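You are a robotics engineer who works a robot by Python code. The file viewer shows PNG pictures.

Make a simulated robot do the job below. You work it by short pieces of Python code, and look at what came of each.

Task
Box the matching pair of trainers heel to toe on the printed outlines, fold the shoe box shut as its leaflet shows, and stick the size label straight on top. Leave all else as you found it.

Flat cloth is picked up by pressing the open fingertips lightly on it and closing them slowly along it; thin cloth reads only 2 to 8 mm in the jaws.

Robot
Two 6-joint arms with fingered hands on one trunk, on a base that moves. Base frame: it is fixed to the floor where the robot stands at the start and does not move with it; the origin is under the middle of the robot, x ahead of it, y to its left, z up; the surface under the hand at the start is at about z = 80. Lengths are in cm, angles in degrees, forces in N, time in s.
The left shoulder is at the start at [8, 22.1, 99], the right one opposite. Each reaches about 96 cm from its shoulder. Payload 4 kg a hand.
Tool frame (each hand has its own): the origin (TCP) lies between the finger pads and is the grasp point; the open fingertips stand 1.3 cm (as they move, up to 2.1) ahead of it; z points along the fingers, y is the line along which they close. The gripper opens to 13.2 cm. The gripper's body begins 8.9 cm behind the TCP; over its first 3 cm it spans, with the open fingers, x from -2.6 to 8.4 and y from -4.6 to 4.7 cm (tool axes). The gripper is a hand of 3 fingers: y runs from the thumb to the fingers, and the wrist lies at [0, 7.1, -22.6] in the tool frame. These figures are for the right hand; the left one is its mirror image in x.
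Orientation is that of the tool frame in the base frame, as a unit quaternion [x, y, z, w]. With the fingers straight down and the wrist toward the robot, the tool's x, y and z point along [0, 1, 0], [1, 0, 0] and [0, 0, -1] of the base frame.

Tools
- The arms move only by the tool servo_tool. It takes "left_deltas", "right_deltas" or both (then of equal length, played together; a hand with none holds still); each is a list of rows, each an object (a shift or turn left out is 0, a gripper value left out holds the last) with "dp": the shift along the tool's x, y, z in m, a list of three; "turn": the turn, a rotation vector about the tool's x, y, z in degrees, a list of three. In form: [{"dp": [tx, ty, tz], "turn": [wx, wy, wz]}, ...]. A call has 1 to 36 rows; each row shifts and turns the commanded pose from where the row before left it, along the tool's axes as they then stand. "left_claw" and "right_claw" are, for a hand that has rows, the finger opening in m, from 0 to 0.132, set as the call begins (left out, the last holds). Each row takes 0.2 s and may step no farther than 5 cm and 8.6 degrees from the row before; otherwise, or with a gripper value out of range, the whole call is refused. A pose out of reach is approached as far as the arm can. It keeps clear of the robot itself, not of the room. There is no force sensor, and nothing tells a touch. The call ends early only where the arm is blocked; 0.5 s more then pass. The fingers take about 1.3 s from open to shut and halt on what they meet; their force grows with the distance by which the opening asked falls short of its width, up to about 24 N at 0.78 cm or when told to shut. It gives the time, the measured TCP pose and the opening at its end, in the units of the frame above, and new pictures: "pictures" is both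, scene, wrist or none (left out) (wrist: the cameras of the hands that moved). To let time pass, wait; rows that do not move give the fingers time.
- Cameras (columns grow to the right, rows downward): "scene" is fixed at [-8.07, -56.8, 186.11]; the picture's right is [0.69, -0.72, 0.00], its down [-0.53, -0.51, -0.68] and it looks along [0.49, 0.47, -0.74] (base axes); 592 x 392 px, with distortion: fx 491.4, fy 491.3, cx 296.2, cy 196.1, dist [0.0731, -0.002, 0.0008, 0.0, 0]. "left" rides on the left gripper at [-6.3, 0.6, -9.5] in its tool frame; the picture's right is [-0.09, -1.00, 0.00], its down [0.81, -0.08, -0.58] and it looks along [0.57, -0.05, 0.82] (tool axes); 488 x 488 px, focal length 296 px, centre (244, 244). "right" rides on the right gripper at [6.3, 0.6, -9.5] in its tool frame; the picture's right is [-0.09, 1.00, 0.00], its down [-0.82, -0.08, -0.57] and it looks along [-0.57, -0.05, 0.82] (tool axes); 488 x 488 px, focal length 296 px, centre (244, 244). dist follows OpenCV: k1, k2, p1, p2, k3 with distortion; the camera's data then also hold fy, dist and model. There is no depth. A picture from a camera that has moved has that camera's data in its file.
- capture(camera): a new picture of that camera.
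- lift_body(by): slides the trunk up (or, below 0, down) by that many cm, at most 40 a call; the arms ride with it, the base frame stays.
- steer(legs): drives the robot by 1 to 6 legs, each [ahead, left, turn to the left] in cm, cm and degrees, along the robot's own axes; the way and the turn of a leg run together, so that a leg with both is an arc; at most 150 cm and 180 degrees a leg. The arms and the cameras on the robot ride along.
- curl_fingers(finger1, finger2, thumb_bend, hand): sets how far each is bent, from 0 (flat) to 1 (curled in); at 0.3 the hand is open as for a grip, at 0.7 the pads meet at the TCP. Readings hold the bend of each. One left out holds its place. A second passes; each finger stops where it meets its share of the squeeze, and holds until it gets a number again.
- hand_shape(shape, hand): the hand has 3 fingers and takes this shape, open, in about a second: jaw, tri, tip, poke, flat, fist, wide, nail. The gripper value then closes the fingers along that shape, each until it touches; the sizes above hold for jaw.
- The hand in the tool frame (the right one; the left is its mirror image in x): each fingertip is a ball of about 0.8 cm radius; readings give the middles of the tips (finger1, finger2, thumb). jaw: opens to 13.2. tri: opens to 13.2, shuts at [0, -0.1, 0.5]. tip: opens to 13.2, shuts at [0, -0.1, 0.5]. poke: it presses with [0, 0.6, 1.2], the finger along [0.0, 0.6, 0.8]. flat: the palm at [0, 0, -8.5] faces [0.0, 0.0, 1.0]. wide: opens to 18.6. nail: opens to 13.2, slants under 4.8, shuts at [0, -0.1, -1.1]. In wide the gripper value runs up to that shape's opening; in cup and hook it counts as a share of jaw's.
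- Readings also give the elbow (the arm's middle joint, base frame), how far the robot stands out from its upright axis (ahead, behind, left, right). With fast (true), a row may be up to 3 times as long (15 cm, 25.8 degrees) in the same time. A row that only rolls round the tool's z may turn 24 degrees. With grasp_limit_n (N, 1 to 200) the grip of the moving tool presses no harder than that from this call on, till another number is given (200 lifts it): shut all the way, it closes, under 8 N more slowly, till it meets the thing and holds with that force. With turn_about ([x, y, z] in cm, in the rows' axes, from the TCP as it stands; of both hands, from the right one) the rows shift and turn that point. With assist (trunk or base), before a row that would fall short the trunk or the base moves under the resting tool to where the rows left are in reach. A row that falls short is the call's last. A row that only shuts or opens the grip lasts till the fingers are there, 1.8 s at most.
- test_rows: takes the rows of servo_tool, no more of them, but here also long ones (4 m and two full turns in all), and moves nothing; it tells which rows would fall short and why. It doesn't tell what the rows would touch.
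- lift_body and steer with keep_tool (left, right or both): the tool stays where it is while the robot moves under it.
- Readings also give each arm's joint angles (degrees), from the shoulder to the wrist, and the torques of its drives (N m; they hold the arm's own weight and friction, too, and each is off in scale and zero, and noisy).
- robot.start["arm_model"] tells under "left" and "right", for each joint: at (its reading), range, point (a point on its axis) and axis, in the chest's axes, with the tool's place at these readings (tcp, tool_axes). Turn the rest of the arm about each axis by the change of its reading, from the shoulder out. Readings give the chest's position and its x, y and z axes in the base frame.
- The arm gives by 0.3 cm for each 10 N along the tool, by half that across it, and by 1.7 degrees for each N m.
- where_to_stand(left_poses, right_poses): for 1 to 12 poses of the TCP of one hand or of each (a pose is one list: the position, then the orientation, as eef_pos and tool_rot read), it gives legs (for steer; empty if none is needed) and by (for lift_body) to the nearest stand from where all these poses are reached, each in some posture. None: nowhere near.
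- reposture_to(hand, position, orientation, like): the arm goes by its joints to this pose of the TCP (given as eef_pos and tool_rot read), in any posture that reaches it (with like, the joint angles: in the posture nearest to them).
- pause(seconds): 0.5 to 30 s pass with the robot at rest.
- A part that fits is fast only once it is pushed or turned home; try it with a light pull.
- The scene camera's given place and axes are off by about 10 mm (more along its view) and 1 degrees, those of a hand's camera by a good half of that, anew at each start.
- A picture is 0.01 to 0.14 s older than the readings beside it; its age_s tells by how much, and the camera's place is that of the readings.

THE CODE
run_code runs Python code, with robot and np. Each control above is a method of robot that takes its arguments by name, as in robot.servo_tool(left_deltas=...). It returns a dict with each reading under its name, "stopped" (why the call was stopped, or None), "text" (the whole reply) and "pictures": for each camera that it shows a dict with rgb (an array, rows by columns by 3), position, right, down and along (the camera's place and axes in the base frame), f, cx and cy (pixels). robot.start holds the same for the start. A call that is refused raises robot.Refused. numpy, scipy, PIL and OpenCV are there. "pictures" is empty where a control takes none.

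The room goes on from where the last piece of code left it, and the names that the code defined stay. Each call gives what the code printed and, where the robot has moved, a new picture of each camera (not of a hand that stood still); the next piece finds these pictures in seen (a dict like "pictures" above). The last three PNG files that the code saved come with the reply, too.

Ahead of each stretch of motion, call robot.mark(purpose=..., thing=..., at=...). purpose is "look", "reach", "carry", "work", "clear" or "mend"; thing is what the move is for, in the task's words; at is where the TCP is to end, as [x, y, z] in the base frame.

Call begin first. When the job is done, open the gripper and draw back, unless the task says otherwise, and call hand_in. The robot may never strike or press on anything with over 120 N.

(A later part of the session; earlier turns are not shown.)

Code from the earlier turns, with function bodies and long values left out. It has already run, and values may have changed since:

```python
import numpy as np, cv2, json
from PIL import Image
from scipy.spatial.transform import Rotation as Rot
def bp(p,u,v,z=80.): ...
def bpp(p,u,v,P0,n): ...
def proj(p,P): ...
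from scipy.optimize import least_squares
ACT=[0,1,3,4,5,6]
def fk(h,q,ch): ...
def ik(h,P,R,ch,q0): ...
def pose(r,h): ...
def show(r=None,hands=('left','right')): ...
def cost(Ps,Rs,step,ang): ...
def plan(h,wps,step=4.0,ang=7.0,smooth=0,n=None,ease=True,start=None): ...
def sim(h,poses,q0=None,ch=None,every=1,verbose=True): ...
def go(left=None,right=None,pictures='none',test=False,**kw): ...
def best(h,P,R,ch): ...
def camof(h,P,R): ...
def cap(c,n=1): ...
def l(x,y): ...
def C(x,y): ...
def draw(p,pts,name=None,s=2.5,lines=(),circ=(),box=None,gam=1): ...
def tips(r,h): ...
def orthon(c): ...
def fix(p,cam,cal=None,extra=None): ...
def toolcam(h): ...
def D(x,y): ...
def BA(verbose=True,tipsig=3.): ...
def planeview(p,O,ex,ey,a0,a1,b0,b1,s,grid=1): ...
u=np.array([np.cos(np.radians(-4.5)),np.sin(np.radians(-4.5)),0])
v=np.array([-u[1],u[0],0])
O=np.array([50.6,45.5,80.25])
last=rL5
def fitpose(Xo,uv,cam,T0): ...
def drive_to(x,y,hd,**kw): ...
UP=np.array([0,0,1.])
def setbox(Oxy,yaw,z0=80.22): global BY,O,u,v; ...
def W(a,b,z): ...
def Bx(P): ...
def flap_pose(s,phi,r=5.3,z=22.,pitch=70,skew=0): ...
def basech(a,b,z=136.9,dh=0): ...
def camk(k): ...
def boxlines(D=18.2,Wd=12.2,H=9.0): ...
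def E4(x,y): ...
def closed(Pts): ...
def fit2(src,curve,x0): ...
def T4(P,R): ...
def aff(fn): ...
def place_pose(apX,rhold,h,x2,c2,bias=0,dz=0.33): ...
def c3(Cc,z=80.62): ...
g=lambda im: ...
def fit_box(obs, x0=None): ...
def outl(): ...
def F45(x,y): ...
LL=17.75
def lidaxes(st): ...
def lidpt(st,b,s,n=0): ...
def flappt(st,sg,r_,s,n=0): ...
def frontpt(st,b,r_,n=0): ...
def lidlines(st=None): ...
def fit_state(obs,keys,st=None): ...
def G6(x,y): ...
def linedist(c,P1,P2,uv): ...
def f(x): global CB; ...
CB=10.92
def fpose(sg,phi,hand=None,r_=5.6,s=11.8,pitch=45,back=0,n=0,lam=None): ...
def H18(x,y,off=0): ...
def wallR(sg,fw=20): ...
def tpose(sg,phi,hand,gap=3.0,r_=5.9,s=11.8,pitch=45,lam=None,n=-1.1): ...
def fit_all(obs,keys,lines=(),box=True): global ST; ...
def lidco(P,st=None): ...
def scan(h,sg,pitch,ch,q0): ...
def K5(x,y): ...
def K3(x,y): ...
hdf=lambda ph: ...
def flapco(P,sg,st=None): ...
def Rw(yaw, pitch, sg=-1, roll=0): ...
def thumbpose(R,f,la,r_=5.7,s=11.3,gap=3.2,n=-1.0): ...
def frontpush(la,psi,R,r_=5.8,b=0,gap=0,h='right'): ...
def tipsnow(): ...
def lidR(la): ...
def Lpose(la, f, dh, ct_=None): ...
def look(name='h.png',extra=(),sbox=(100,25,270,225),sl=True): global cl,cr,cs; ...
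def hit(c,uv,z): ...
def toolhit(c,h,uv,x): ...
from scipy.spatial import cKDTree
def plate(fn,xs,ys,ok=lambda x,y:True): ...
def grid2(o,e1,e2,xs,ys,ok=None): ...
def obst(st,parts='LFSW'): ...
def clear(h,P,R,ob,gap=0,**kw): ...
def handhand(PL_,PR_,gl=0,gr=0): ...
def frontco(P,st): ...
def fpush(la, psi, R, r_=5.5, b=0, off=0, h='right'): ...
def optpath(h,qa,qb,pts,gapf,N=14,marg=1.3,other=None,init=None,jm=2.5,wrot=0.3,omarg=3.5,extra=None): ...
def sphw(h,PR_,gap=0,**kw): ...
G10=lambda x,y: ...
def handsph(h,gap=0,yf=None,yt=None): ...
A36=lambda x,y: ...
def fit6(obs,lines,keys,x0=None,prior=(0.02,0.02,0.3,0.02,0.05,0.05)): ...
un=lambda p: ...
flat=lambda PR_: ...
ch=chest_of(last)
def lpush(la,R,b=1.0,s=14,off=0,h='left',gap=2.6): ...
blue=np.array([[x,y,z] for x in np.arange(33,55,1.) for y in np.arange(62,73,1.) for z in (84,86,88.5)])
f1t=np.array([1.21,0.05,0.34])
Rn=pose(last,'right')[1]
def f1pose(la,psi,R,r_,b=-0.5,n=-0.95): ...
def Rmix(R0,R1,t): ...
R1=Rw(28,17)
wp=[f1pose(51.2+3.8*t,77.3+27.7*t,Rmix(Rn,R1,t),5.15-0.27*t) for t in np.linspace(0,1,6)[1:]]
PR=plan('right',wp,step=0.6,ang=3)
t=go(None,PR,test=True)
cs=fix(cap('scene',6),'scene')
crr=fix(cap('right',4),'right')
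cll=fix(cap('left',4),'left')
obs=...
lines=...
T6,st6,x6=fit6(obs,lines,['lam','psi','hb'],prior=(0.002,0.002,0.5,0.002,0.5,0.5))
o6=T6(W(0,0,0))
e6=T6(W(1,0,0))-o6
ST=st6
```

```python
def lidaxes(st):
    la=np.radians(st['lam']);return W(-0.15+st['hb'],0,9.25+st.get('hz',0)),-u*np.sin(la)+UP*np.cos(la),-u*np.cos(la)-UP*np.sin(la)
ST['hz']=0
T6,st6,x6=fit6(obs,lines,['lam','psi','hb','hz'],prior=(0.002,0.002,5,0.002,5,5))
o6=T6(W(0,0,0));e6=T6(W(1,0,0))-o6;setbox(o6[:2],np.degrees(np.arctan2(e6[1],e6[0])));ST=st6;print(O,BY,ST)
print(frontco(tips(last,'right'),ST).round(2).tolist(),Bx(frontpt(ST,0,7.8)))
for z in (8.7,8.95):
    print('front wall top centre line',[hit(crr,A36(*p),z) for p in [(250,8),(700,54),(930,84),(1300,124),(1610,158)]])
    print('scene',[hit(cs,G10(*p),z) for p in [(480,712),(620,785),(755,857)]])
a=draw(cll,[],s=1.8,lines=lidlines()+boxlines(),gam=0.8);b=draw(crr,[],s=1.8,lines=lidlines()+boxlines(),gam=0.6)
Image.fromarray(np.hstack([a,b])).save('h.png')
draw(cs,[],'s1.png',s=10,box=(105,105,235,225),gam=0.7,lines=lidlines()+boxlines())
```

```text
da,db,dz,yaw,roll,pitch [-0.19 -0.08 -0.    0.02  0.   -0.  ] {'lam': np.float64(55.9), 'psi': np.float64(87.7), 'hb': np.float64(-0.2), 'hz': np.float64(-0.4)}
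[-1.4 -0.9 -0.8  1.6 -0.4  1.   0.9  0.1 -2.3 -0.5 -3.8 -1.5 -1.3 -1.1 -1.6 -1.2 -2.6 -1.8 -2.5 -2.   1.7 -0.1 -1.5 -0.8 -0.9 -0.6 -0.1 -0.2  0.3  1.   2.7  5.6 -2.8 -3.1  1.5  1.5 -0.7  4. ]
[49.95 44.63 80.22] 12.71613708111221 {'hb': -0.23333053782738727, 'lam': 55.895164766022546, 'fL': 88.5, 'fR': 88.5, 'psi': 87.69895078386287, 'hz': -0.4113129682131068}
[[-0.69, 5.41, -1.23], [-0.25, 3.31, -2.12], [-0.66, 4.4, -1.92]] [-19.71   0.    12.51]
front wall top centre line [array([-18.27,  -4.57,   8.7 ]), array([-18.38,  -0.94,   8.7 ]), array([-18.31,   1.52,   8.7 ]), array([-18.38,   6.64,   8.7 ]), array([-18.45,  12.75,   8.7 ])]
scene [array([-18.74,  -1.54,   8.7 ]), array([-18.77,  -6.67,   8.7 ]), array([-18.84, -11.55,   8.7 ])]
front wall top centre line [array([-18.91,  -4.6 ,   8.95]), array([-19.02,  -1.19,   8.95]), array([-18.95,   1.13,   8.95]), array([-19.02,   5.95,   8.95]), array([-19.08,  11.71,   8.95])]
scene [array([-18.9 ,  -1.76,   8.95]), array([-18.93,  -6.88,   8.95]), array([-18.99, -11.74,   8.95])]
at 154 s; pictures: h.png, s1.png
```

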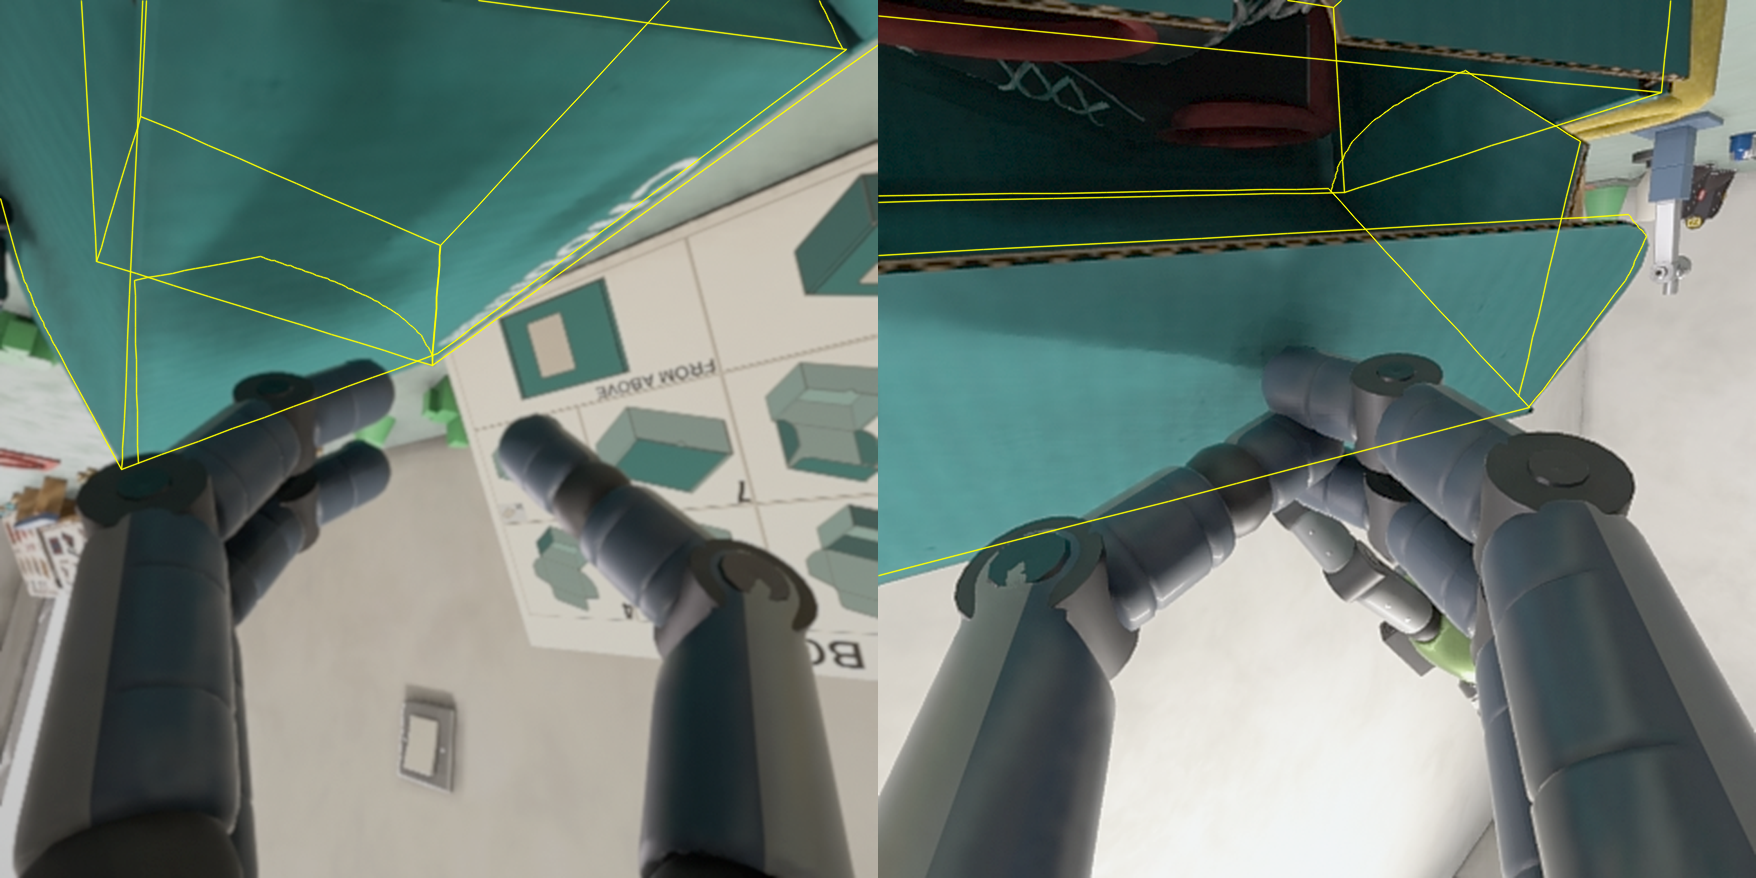

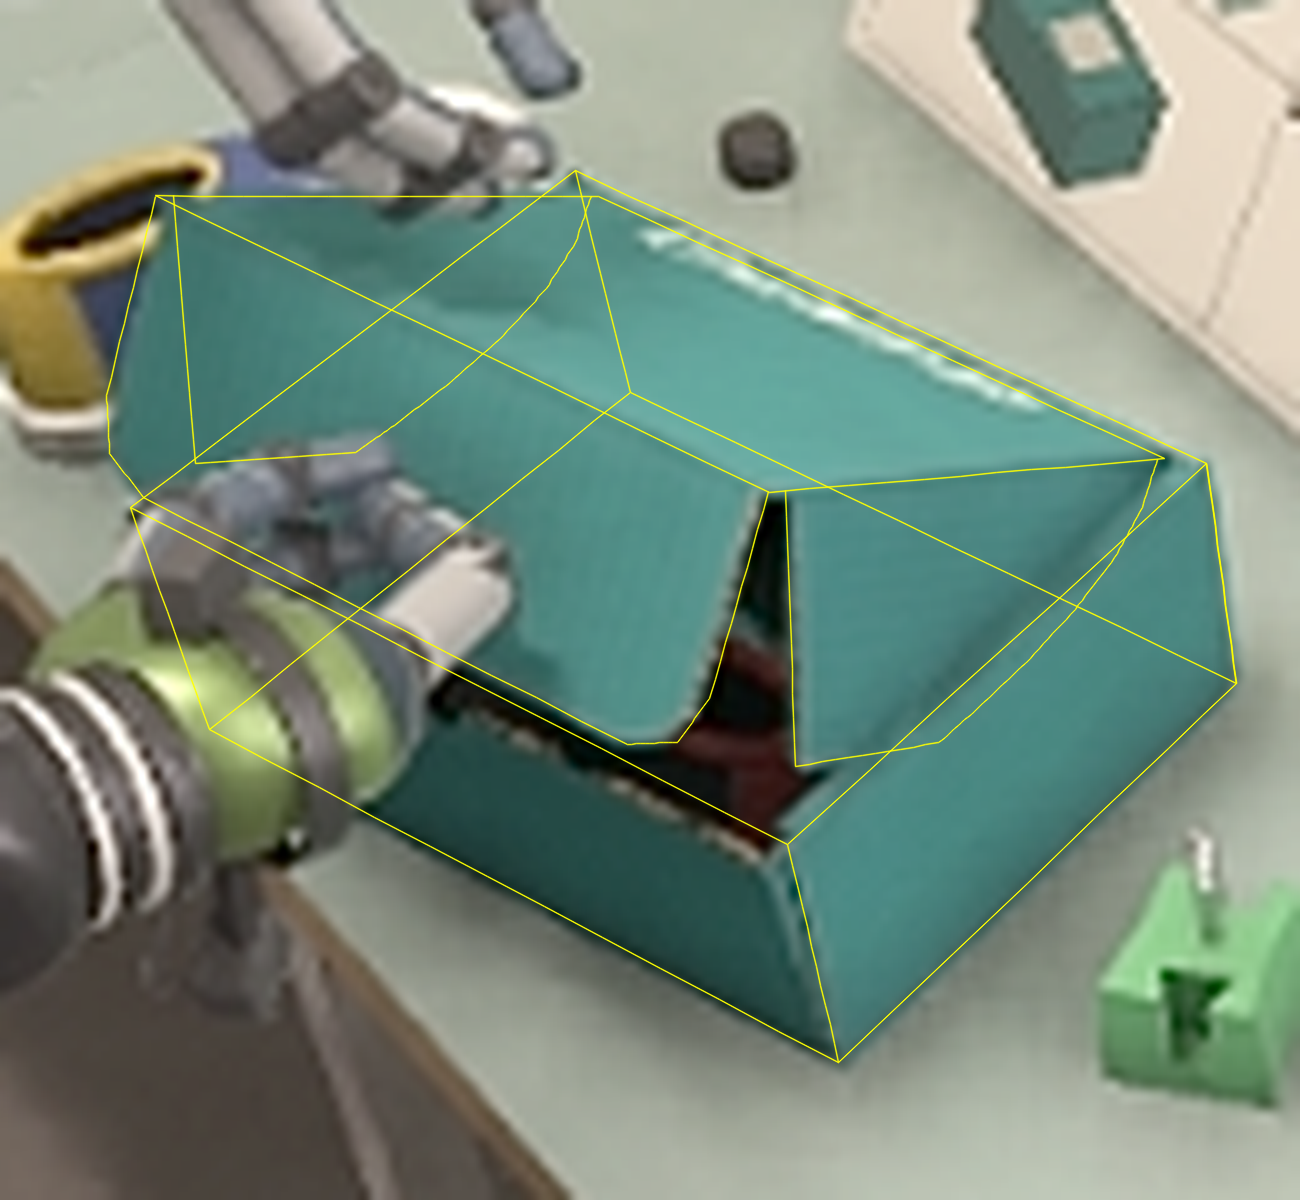

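```python
LB=[bp(cs,*G6(540,510),80.25),bp(cs,*G6(1000,900),80.25)];print(LB,[Bx(p) for p in LB])
eL=(LB[0]-LB[1]);wL=np.linalg.norm(eL);eL/=wL;nb=np.cross(eL,UP)
# top corners of the leaflet in the scene picture give its lean
def lean_res(x):
    up=UP*np.cos(x[0])+nb*np.sin(x[0]);return np.r_[proj(cs,LB[0]+up*x[1])[0]-[542/2.5,62/2.5],proj(cs,LB[1]+up*x[1])[0]-[757/2.5,207/2.5]]
rl=least_squares(lean_res,[0.3,30]);print(np.degrees(rl.x[0]),rl.x[1],rl.fun,wL)
upL=UP*np.cos(rl.x[0])+nb*np.sin(rl.x[0]);leaf=grid2(LB[1],eL,upL,np.linspace(0,wL,60),np.linspace(0,rl.x[1],50))
FWA=-18.9;ob=obst(ST);ob['leaf']=leaf;ob['blue']=blue;ob['bench']=grid2(W(0,0,-0.15),u,v,np.arange(-2,14,.5),np.arange(-10,25,.5))
def backstop(R,bc,zc,off=0):
    S,nm=handsph('left');Bc=(S[:,:3]@R.T)@np.stack([u,v,UP],1)
    k=[i for i,n in enumerate(nm) if n[0]=='f'];i=k[np.argmin((Bc[:,0]-S[:,3])[k])]
    return W(S[i,3]+off,bc,zc)-R@S[i,:3],R,nm[i]
for yw,pt,ro in [(-90,50,0),(-80,50,0),(-90,42,0),(-100,45,0),(-85,45,0)]:
    P,R,n_=backstop(Rw(yw,pt,sg=1,roll=ro),-0.5,6.0);q1,e=ik('left',P,R,ch,last['left_joint angles']);pts=fk('left',q1,ch)[2]
    fore=np.linspace(pts[3],pts[5],12);dfa=cKDTree(np.vstack([ob['lid'],ob['front'],ob['flap+1']])).query(fore)[0].min()
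    print(yw,pt,n_,Bx(P),q1[ACT],'e%.1f'%e,{k:x for k,x in clear('left',P,R,ob).items() if x[0]<4},'forearm axis to lid %.1f'%dfa,'wr',Bx(pts[5]),'elb',Bx(pts[3]))
```

```text
[array([62.99, 66.03, 80.25]), array([60.4 , 24.07, 80.25])] [array([17.43, 18.  ,  0.03]), array([  5.67, -22.36,   0.03])]
28.890492662336253 30.128339767809006 [-1.02 -0.35  1.11  0.49] 42.0376347677573
-90 50 f1.2 [ 4.67 -3.95  3.75] [ -10.71   18.82   75.01   27.33  -45.76 -161.89] e0.0 {'lid': (0.5, 'f2.2'), 'walls': (-0.15, 'f1.2'), 'bench': (1.91, 'f1')} forearm axis to lid 3.7 wr [-2.4  10.55 21.04] elb [-35.83  18.56  22.44]
-80 50 f1.2 [ 5.22 -3.28  3.75] [ -12.12   16.11   78.91   15.05  -42.73 -146.06] e0.0 {'lid': (0.52, 'f1.2'), 'flap+1': (2.81, 'cam'), 'walls': (-0.15, 'f1.2'), 'bench': (1.9, 'f1')} forearm axis to lid 3.2 wr [-4.26  9.77 21.04] elb [-37.51  18.61  21.74]
-90 42 f1.2 [ 4.67 -4.23  4.26] [  -8.48   18.28   73.     39.2   -43.21 -167.44] e0.0 {'lid': (0.46, 'f2.2'), 'flap+1': (3.05, 'wrist'), 'walls': (-0.15, 'f1.2'), 'bench': (2.32, 'f1')} forearm axis to lid 4.3 wr [-2.4  12.53 19.35] elb [-36.02  19.22  22.3 ]
-100 45 f2.2 [ 4.28 -3.03  2.37] [  -8.23   20.81   69.91   37.62  -48.96 -172.  ] e2.0 {'lid': (1.25, 'f2.2'), 'flap+1': (3.09, 'wrist'), 'walls': (-0.15, 'f2.2'), 'bench': (0.47, 'f1')} forearm axis to lid 4.8 wr [-0.91 12.47 19.73] elb [-34.54  19.    23.01]
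-85 45 f1.2 [ 4.97 -3.81  4.06] [  -9.96   16.8    76.23   28.75  -41.73 -157.56] e0.0 {'lid': (0.56, 'f2.2'), 'flap+1': (3.01, 'wrist'), 'walls': (-0.15, 'f1.2'), 'bench': (2.17, 'f1')} forearm axis to lid 3.8 wr [-3.46 11.46 20.02] elb [-36.97  19.03  21.91]
at 154 s; pictures: none, as the robot has not moved
```

```python
lidtree=cKDTree(np.vstack([ob['lid'],ob['front'],ob['flap+1']]))
for yw,pt,ro,bc in [(-82,38,0,3),(-75,35,0,3),(-85,42,0,3.5),(-82,32,0,2),(-82,40,15,3),(-82,40,-15,3)]:
    P,R,n_=backstop(Rw(yw,pt,sg=1,roll=ro),bc,6.2);q1,e=ik('left',P,R,ch,last['left_joint angles']);pts=fk('left',q1,ch)[2]
    fore=np.linspace(pts[3],pts[5],24);dfa=lidtree.query(fore)[0].min()
    print(yw,pt,ro,n_,Bx(P),q1[ACT],'e%.1f'%e,{k:x for k,x in clear('left',P,R,ob).items() if x[0]<4},'fa %.1f'%dfa,'wr',Bx(pts[5]),'elb',Bx(pts[3]))
print([Bx(p) for p in fk('left',last['left_joint angles'],ch)[2]])
```

```text
-82 38 0 f1.2 [ 5.17 -0.31  4.72] [  -4.43   14.16   77.59   39.79  -40.28 -163.17] e0.0 {'lid': (0.51, 'f2.2'), 'flap+1': (1.26, 'wrist'), 'walls': (-0.14, 'f1.2'), 'blue': (3.31, 'cam'), 'bench': (2.75, 'f1')} fa 6.6 wr [-4.3  16.31 18.61] elb [-38.34  20.61  21.27]
-75 35 0 f1.2 [ 5.71 -3.26  2.6 ] [  -9.06   13.11   73.87   34.28  -28.61 -152.99] e0.0 {'lid': (-1.59, 'wrist'), 'flap+1': (-1.58, 'wrist'), 'walls': (-1.7, 'wrist'), 'bench': (0.61, 'f1')} fa 2.7 wr [-5.9  12.76 15.54] elb [-39.15  19.72  21.04]
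-85 42 0 f1.2 [4.98 0.09 4.46] [  -4.47   15.37   77.47   37.32  -43.83 -164.91] e0.0 {'lid': (0.5, 'f2.2'), 'flap+1': (1.92, 'wrist'), 'walls': (-0.14, 'f1.2'), 'blue': (2.88, 'cam'), 'bench': (2.52, 'f1')} fa 6.7 wr [-3.52 16.18 19.55] elb [-37.6   20.51  21.56]
-82 32 0 f1.2 [ 5.19 -1.44  5.13] [  -4.2    14.08   75.13   49.28  -37.48 -167.91] e0.0 {'lid': (0.36, 'palm'), 'flap+1': (0.69, 'wrist'), 'walls': (-0.14, 'f1.2'), 'blue': (3.07, 'wrist'), 'bench': (3.09, 'cam')} fa 6.5 wr [-4.47 16.52 17.09] elb [-38.38  20.67  21.26]
-82 40 15 f2.2 [5.22 0.68 3.49] [  -5.45   12.76   79.97   38.84  -38.46 -172.  ] e2.9 {'lid': (0.02, 'palm'), 'flap+1': (0.71, 'wrist'), 'walls': (-0.33, 'palm'), 'blue': (1.87, 'cam'), 'bench': (1.55, 'f1')} fa 6.0 wr [-5.23 15.59 18.89] elb [-39.23  20.51  20.97]
-82 40 -15 f1.2 [5.26 0.38 3.85] [  -5.45   15.17   78.08   23.46  -46.18 -139.88] e0.0 {'lid': (0.5, 'f1.2'), 'flap+1': (1.1, 'wrist'), 'walls': (-0.7, 'cam'), 'blue': (3.09, 'wrist'), 'bench': (1.96, 'f1')} fa 6.1 wr [-3.74 15.38 19.75] elb [-37.75  20.3   21.51]
[array([-51.2 ,  22.23,  67.04]), array([-51.18,  22.24,  56.68]), array([-51.46,  22.32,  45.43]), array([-48.44,  21.47,  19.09]), array([-38.02,  18.51,  23.19]), array([-20.85,  13.62,  38.09]), array([-15.34,  12.6 ,  33.9 ])]
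at 154 s; pictures: none, as the robot has not moved
```

```python
Pb,Rb,n_=backstop(Rw(-86,43,sg=1),4.0,6.2,off=0.05)
wps=[(W(1.5,3.0,14.5),Rw(-78,48,sg=1)),(Pb+u*1.0+UP*2.5,Rb),(Pb+u*0.7,Rb)]
PL=plan('left',wps,step=3.0,ang=6,smooth=2.0)+[(Pb+u*0.3,Rb),(Pb,Rb)];q1=np.array(last['left_joint angles'])
for i,(P,R) in enumerate(PL):
    q1,e=ik('left',P,R,ch,q1);pts=fk('left',q1,ch)[2];dfa=lidtree.query(np.linspace(pts[3],pts[5],24))[0].min()
    print(i,Bx(P),q1[ACT],'e%.1f'%e,{k:x for k,x in clear('left',P,R,ob,2.6 if i<3 else 0).items() if x[0]<3},'fa %.1f'%dfa)
print(go(PL,None,test=True))
```

```text
0 [-6.88  4.   19.49] [ -11.74   -0.13  127.78   -1.71  -74.61 -127.19] e0.0 {'lid': (2.07, 'f1'), 'front': (2.91, 'f1.1')} fa 18.1
1 [-4.46  3.71 18.05] [  -9.42    2.38  121.66    3.75  -70.56 -131.68] e0.0 {'lid': (2.22, 'f1')} fa 15.9
2 [-2.04  3.42 16.61] [  -7.46    5.24  115.07    9.2   -66.84 -136.62] e0.0 {'lid': (2.38, 'f1')} fa 14.0
3 [ 0.35  3.12 15.14] [  -5.85    8.39  107.97   14.69  -63.36 -142.  ] e0.0 {} fa 12.4
4 [ 2.27  2.57 13.15] [  -4.89   10.88  100.63   19.97  -59.22 -147.22] e0.0 {'lid': (2.73, 'f1.1'), 'walls': (2.79, 'f1.0')} fa 10.8
5 [ 3.67  1.82 10.81] [  -4.45   12.83   93.31   25.15  -54.76 -152.39] e0.0 {'lid': (1.65, 'f1.1'), 'walls': (1.33, 'f1.1')} fa 9.3
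6 [5.05 1.06 8.45] [  -4.09   15.29   85.23   31.04  -50.58 -158.62] e0.0 {'lid': (0.88, 'f1.2'), 'flap+1': (2.9, 'cam'), 'walls': (0.58, 'f1.2'), 'blue': (2.75, 'cam')} fa 8.2
7 [5.82 0.57 5.8 ] [  -3.9    17.06   77.82   36.36  -46.58 -164.82] e0.0 {'lid': (1.3, 'f2.2'), 'walls': (0.75, 'f1.2'), 'blue': (2.17, 'cam')} fa 7.5
8 [5.67 0.56 4.39] [  -3.92   16.93   75.65   37.75  -44.75 -166.77] e0.0 {'lid': (1.24, 'f2.2'), 'flap+1': (2.6, 'palm'), 'walls': (0.6, 'f1.2'), 'blue': (2.26, 'cam'), 'bench': (2.46, 'f1')} fa 7.2
9 [5.27 0.56 4.39] [  -3.98   16.26   76.6    37.53  -44.94 -166.47] e0.0 {'lid': (0.84, 'f2.2'), 'flap+1': (2.31, 'palm'), 'walls': (0.2, 'f1.2'), 'blue': (2.34, 'cam'), 'bench': (2.46, 'f1')} fa 7.1
10 [4.97 0.56 4.39] [  -4.02   15.76   77.31   37.37  -45.07 -166.24] e0.0 {'lid': (0.54, 'f2.2'), 'flap+1': (2.1, 'palm'), 'walls': (-0.1, 'f1.2'), 'blue': (2.42, 'cam'), 'bench': (2.47, 'f1')} fa 7.1
every row is in reach
left fingertips at the last pose, as now bent (base frame): [[52.4, 46.1, 83.5], [52.9, 44.5, 85.2], [56.8, 46.6, 84.4]]
at 154 s; pictures: scene
```

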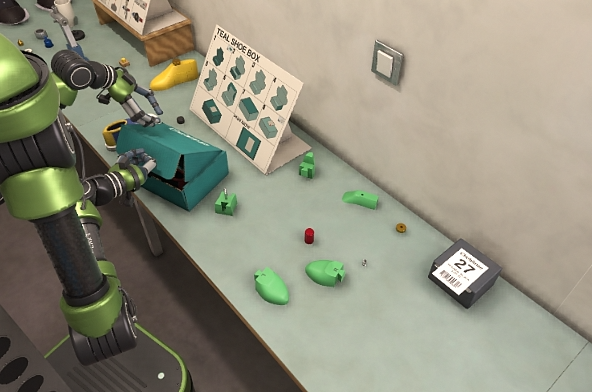

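```python
wps=[(W(2.5,3.0,14.5),Rw(-78,48,sg=1)),(Pb+u*1.7+UP*3.0,Rb),(Pb+u*0.9,Rb)]
PL=plan('left',wps,step=3.2,ang=6,smooth=1.8)+[(Pb+u*0.4,Rb),(Pb,Rb)]
print([min(x[0] for x in clear('left',P,R,ob).values()) for P,R in PL])
robot.mark(purpose='reach',thing='back wall of the shoe box (to steady it)',at=Pb.tolist())
r=go(PL,None,left_claw=0.0);print(r['stopped']);show()
look()
```

```text
[2.89, 3.19, 3.49, 3.79, 3.41, 2.11, 1.33, 1.18, 0.8, 0.3, -0.1]
None
left P [54.6, 46.19, 84.59] z [0.2, -0.7, -0.68] y [-0.96, -0.28, 0.0] w 0.0 q [  -4.1   15.3   78.5   37.   -45.7 -165.8]
right P [31.35, 39.69, 96.63] z [0.72, 0.63, -0.29] y [-0.66, 0.75, -0.0] w 0.01 q [-58.8 -27.4 126.1 -73.2 -71.5 -25.2]
base [-8.61, 31.99, 10.0] chest [-8.54, 31.92, 136.74] t 157.2
at 157 s; pictures: scene, left, h.png, s2.png
```

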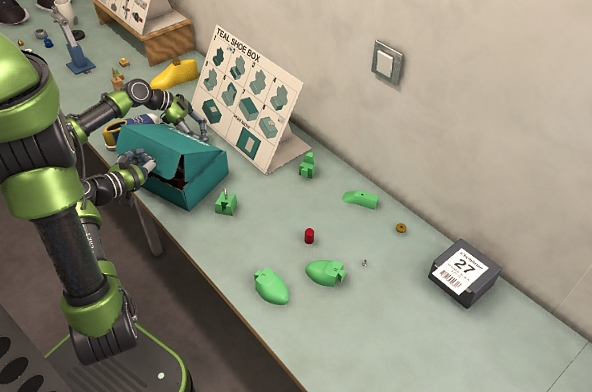

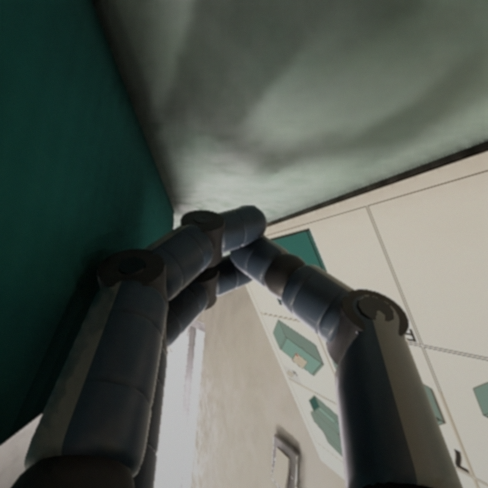

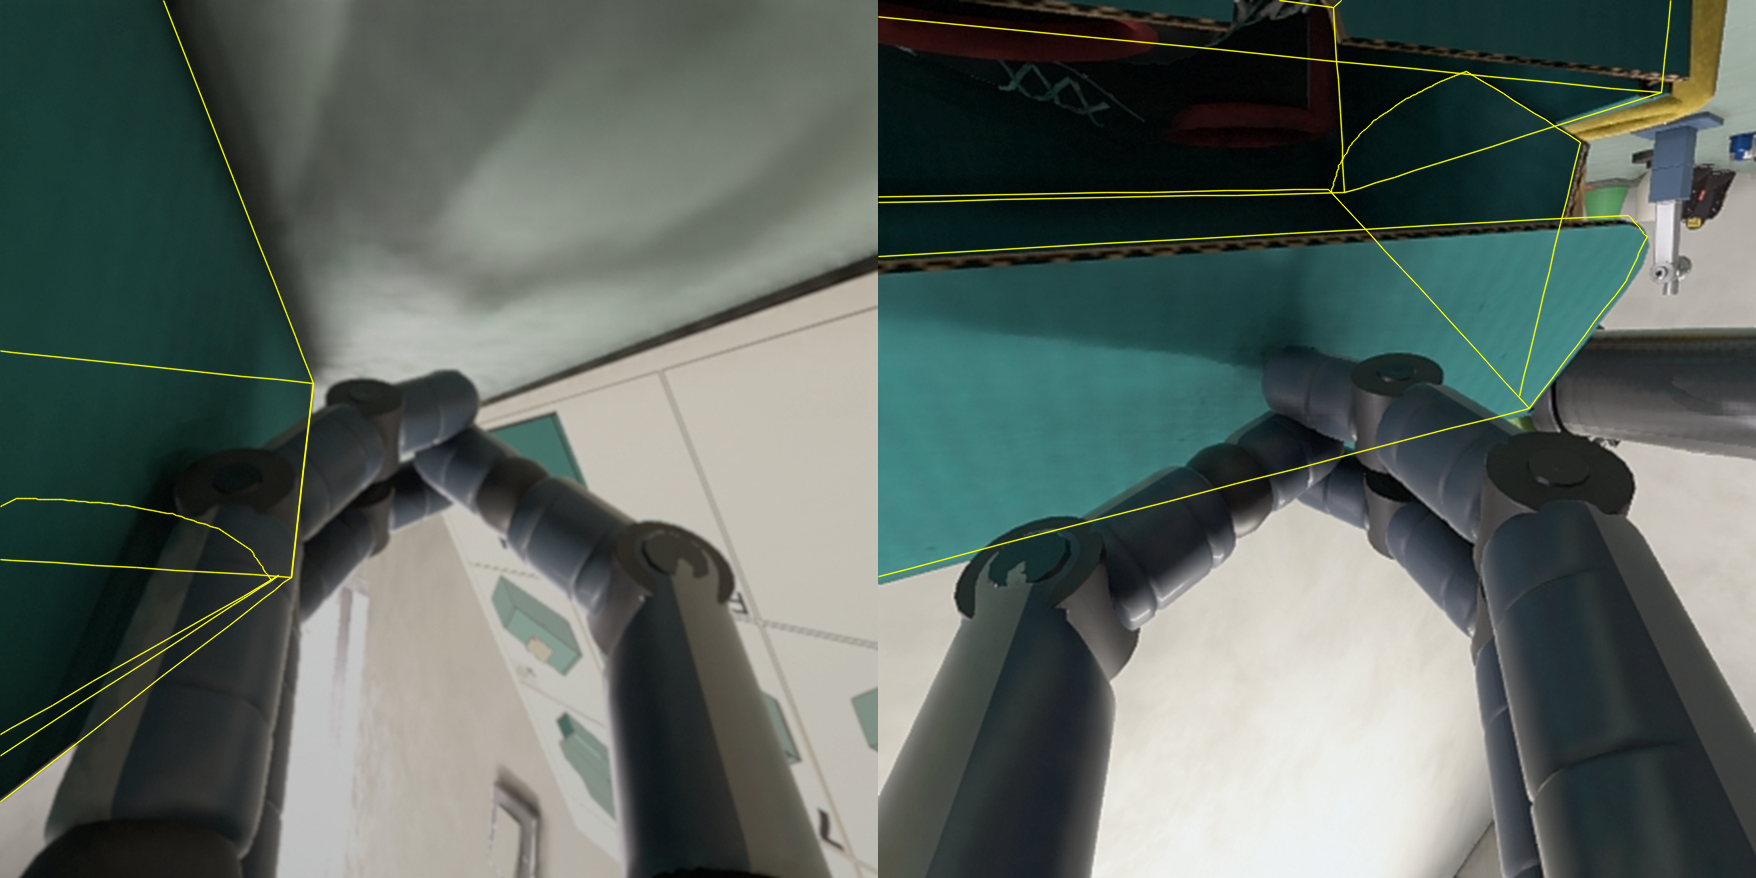

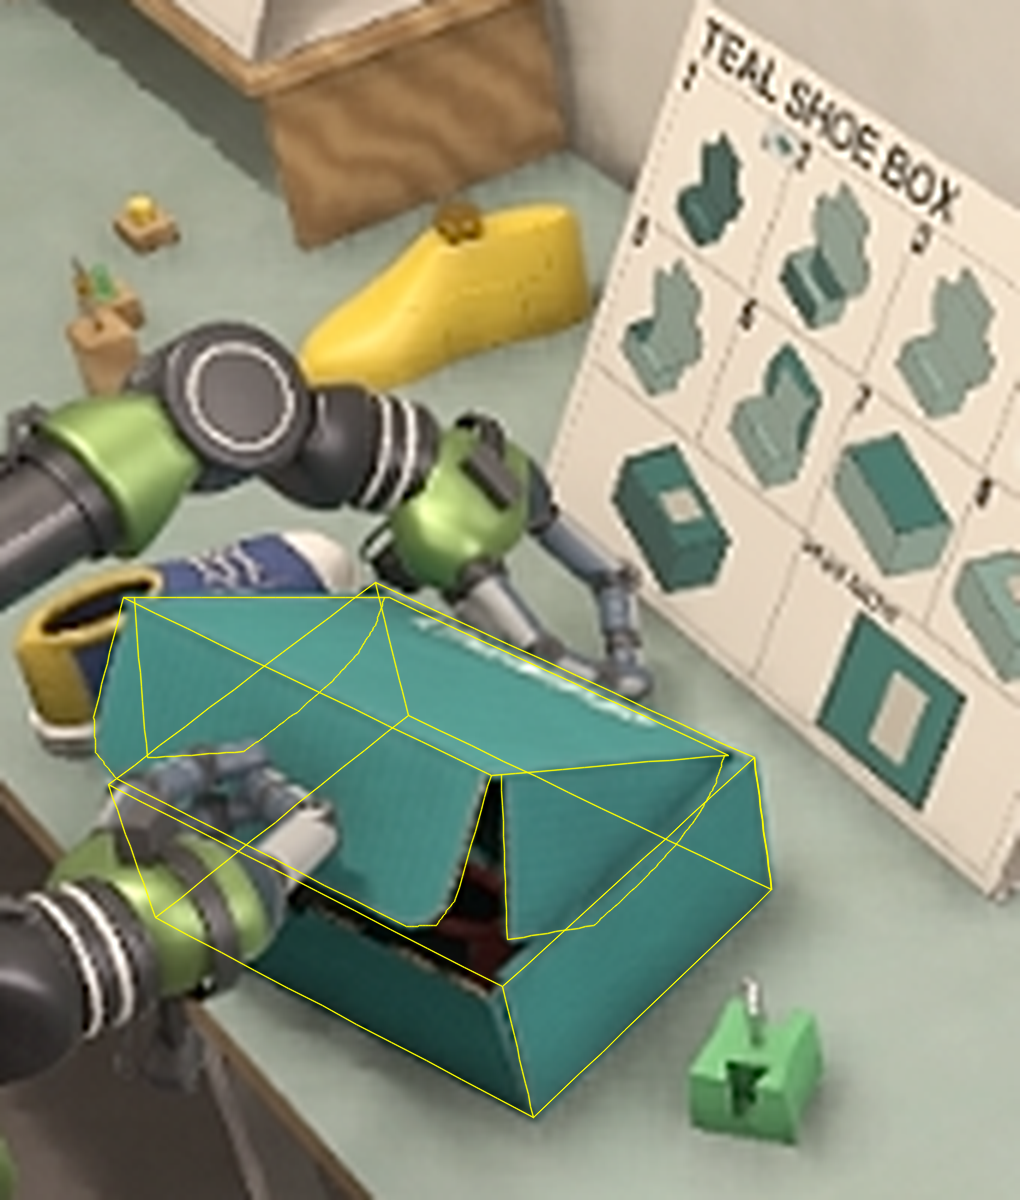

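```python
c=frontco(tips(last,'right'),ST)[0];print(c);Rn=pose(last,'right')[1];R1=Rw(27,7);la0,ps0=ST['lam'],ST['psi']
wp=[f1pose(la0+(60-la0)*t**1.5,ps0+(107-ps0)*t,Rmix(Rn,R1,t),c[1]-0.18*t,b=c[0]+0.4*t,n=c[2]+0.05*t) for t in np.linspace(0,1,6)[1:]]
st=dict(ST,lam=60,psi=107)
print(frontco(np.array(last['right_fingertips'])@R1.T+wp[-1][0],st).round(2).tolist(),clear('right',*wp[-1],obst(st)),Bx(frontpt(st,0,7.8)))
PR=plan('right',wp,step=0.6,ang=3);t=go(None,PR,test=True);print(len(PR),t)
if t.startswith('every row'):
    robot.mark(purpose='work',thing='front flap of the shoe box',at=wp[-1][0].tolist())
    r=go(None,PR);print(r['stopped']);show();ST=st
    look()
    print(frontco(tips(last,'right'),ST).round(2).tolist(),last['right_fingertips'])
```

```text
[-0.7   5.42 -1.22]
[[-0.3, 5.24, -1.17], [-0.07, 2.96, -1.51], [-0.38, 4.09, -1.59]] {'lid': (2.27, 'f2'), 'front': (0.23, 'f1'), 'flap+1': (9.93, 'f2.1'), 'flap-1': (5.9, 'th.2'), 'walls': (3.07, 'f1.0')} [-17.51   0.    10.11]
6 every row is in reach
right fingertips at the last pose, as now bent (base frame): [[32.4, 40.3, 93.2], [32.5, 40.7, 95.6], [32.3, 40.3, 94.4]]
None
left P [54.61, 46.18, 84.59] z [0.2, -0.7, -0.68] y [-0.96, -0.28, 0.0] w 0.0 q [  -4.1   15.4   78.4   37.   -45.7 -165.8]
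right P [32.19, 40.15, 94.33] z [0.77, 0.63, -0.12] y [-0.63, 0.77, 0.0] w 0.01 q [-59.9 -25.9 114.9 -84.9 -70.7  -5. ]
base [-8.61, 31.99, 10.0] chest [-8.52, 31.9, 136.74] t 159.1
[[-0.33, 5.26, -1.26], [-0.11, 2.98, -1.6], [-0.4, 4.11, -1.68]] [[1.21, 0.05, 0.34], [-1.11, 0.17, 0.33], [0.02, 0.05, 0.03]]
at 159 s; pictures: scene, right, h.png, s2.png
```

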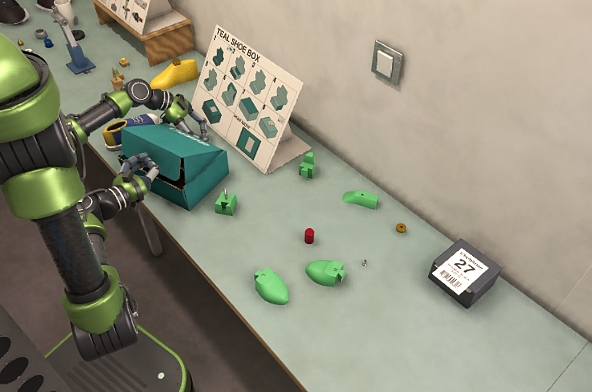

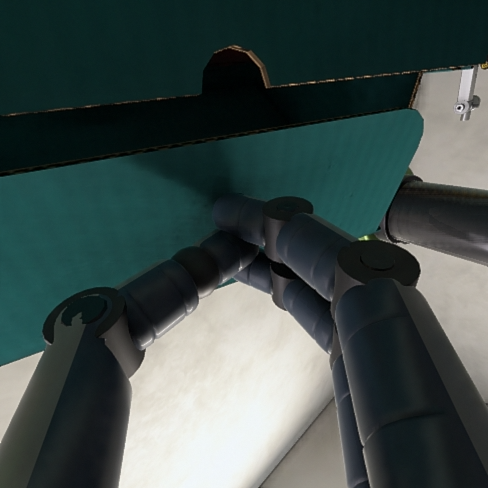

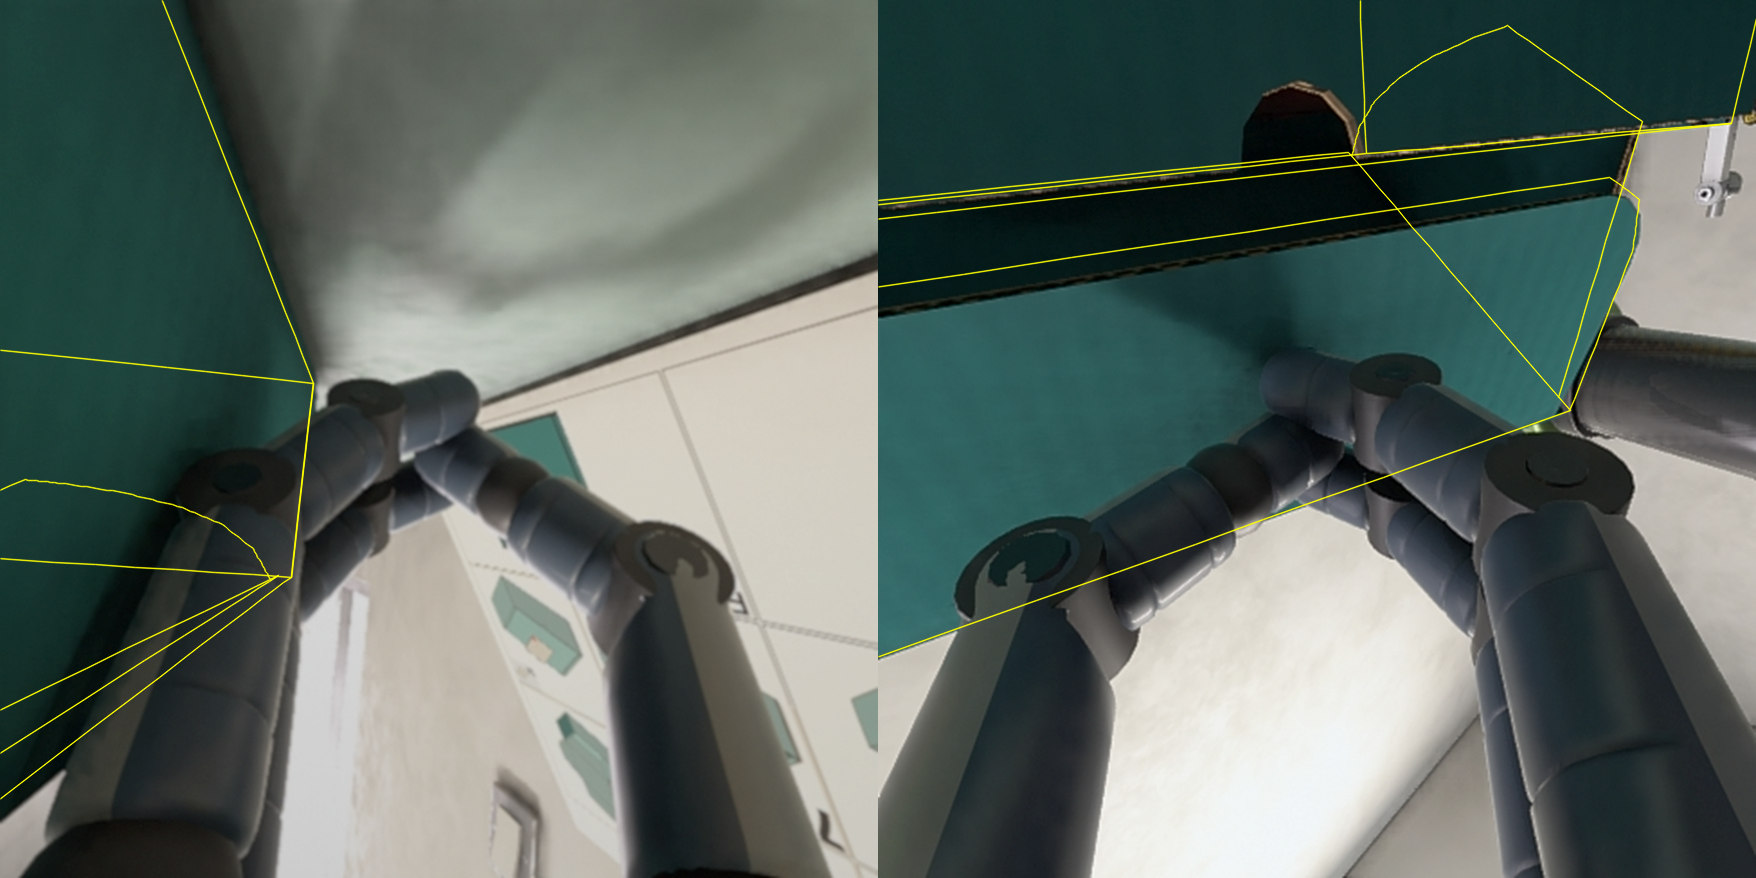

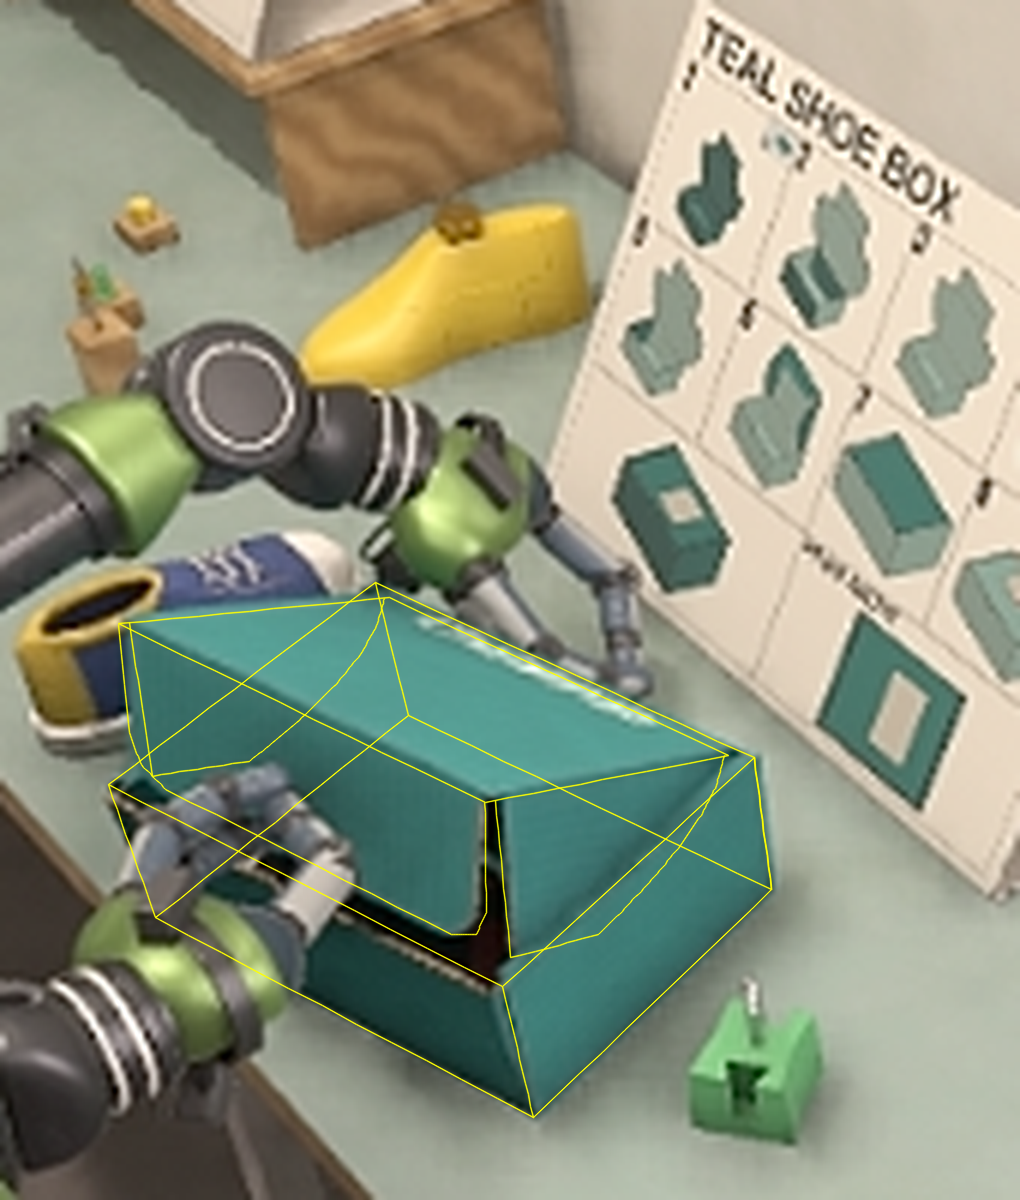

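```python
cs=fix(cap('scene',6),'scene');crr=fix(cap('right',4),'right')
draw(cs,[],'s1.png',s=10,box=(105,105,235,225),gam=0.7)
def edge_az(obs_):
    def f(x): return [linedist(c,W(x[0],-8,x[1]),W(x[0],8,x[1]),uv)*(2 if 'dist' in c else 1) for c,uv in obs_]
    r=least_squares(f,[-18,10]);return r.x.round(2),r.fun.round(1)
print('tip',edge_az([(crr,H18(878,312,878)),(crr,H18(1250,252,878)),(crr,H18(1590,198,878)),(cs,G6(370,897)),(cs,G6(440,931))]))
print('wall',edge_az([(crr,H18(878,207,878)),(crr,H18(1230,169,878)),(crr,H18(1400,151,878)),(crr,H18(1700,121,878)),(cs,G6(370,932)),(cs,G6(470,983))]))
print('f1',Bx(tips(last,'right')[0]),'notch',[Bx(bpp(crr,*H18(*p,878),W(-18.9,0,0),u)) for p in [(1242,168),(1358,156),(1298,82)]])
```

```text
tip (array([-17.91,  10.23]), array([-0.7,  0. ,  1.1, -0.2,  0.2]))
wall (array([-18.73,   8.85]), array([ 0.2, -0.3, -0.3,  0.6, -0.1,  0.1]))
f1 [-18.16  -0.33  12.87] notch [array([-18.9 ,  -1.27,   8.84]), array([-18.9 ,   0.8 ,   8.85]), array([-18.9 ,  -0.19,   7.76])]
at 159 s; pictures: s1.png
```

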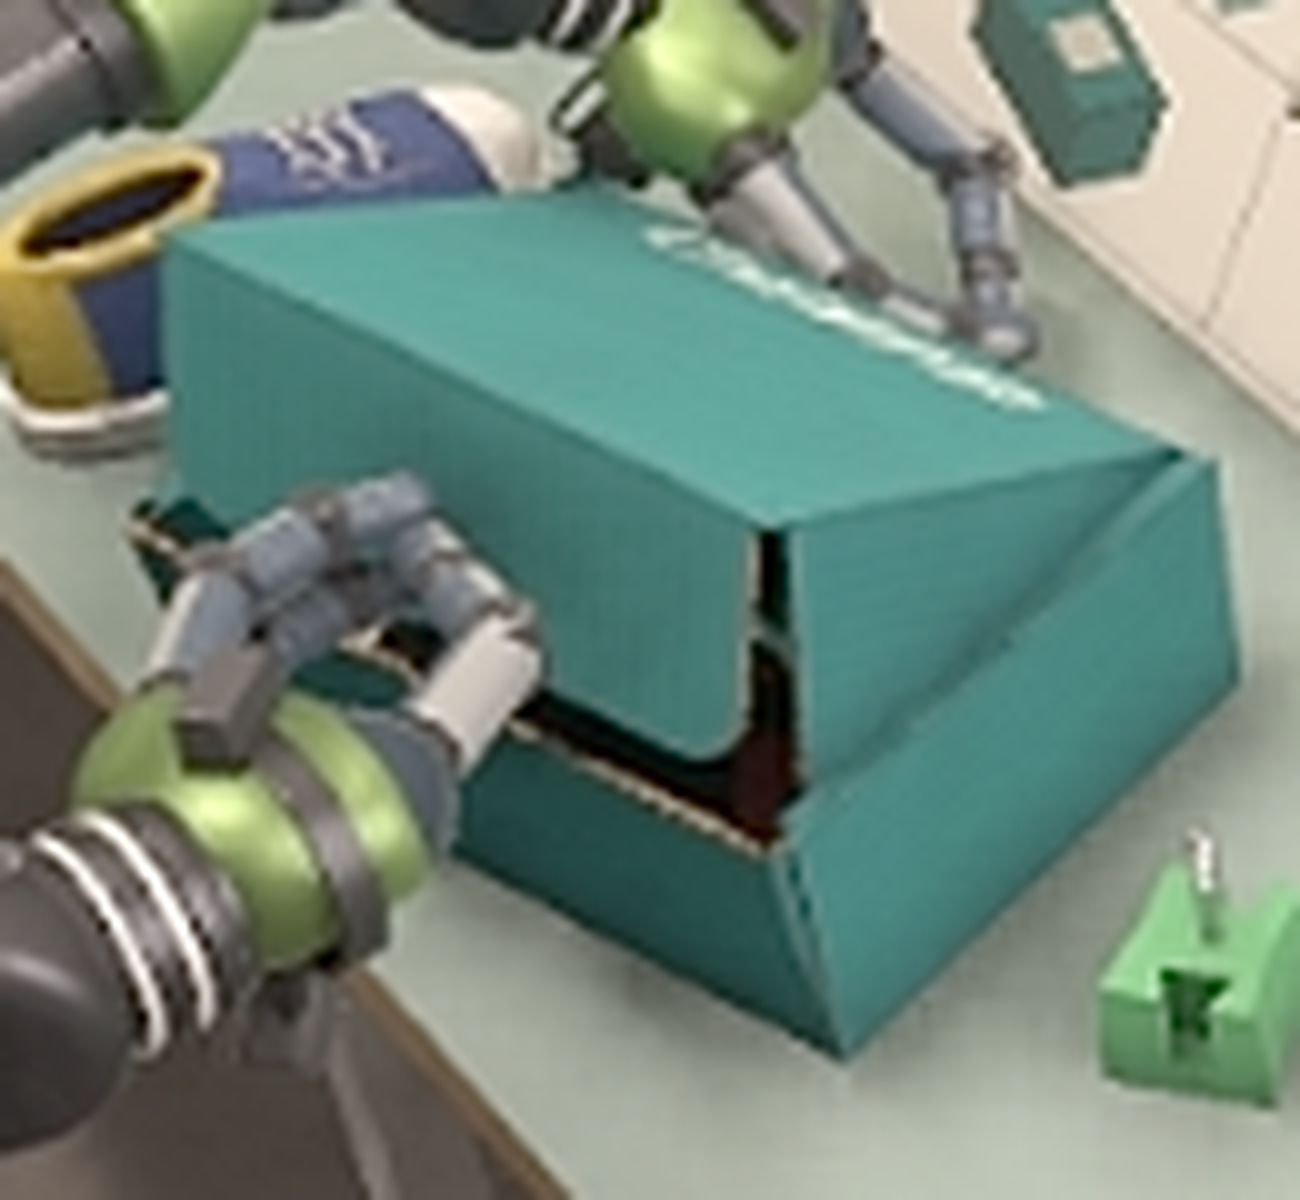

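```python
c=Bx(tips(last,'right')[0]);Rn=pose(last,'right')[1];R1=Rw(27,0)
wp=[(W(c[0]-0.4*t**1.3,c[1],c[2]-3.25*t)-Rmix(Rn,R1,t)@f1t,Rmix(Rn,R1,t)) for t in np.linspace(0,1,6)[1:]]
PR=plan('right',wp,step=0.55,ang=3);t=go(None,PR,test=True);print(len(PR),t)
if t.startswith('every row'):
    robot.mark(purpose='work',thing='front flap of the shoe box',at=wp[-1][0].tolist())
    r=go(None,PR);print(r['stopped']);show();ST.update(lam=71,psi=102.5)
    look()
    print(Bx(tips(last,'right')[0]),last['right_fingertips'])
    draw(cs,[],'s1.png',s=10,box=(105,105,235,225),gam=0.7)
```

```text
8 every row is in reach
right fingertips at the last pose, as now bent (base frame): [[32.0, 40.3, 89.9], [31.8, 40.4, 92.3], [31.8, 40.1, 91.1]]
None
left P [54.61, 46.19, 84.59] z [0.2, -0.7, -0.68] y [-0.96, -0.28, 0.0] w 0.0 q [  -4.1   15.4   78.4   37.   -45.8 -165.8]
right P [31.82, 39.94, 91.05] z [0.77, 0.64, -0.0] y [-0.64, 0.77, -0.0] w 0.01 q [-60.5 -24.8 104.3 -93.5 -70.9  11.1]
base [-8.61, 31.99, 10.0] chest [-8.52, 31.92, 136.74] t 161.1
[-18.45  -0.39   9.62] [[1.21, 0.05, 0.34], [-1.11, 0.17, 0.33], [0.02, 0.05, 0.03]]
at 161 s; pictures: scene, right, h.png, s2.png, s1.png
```

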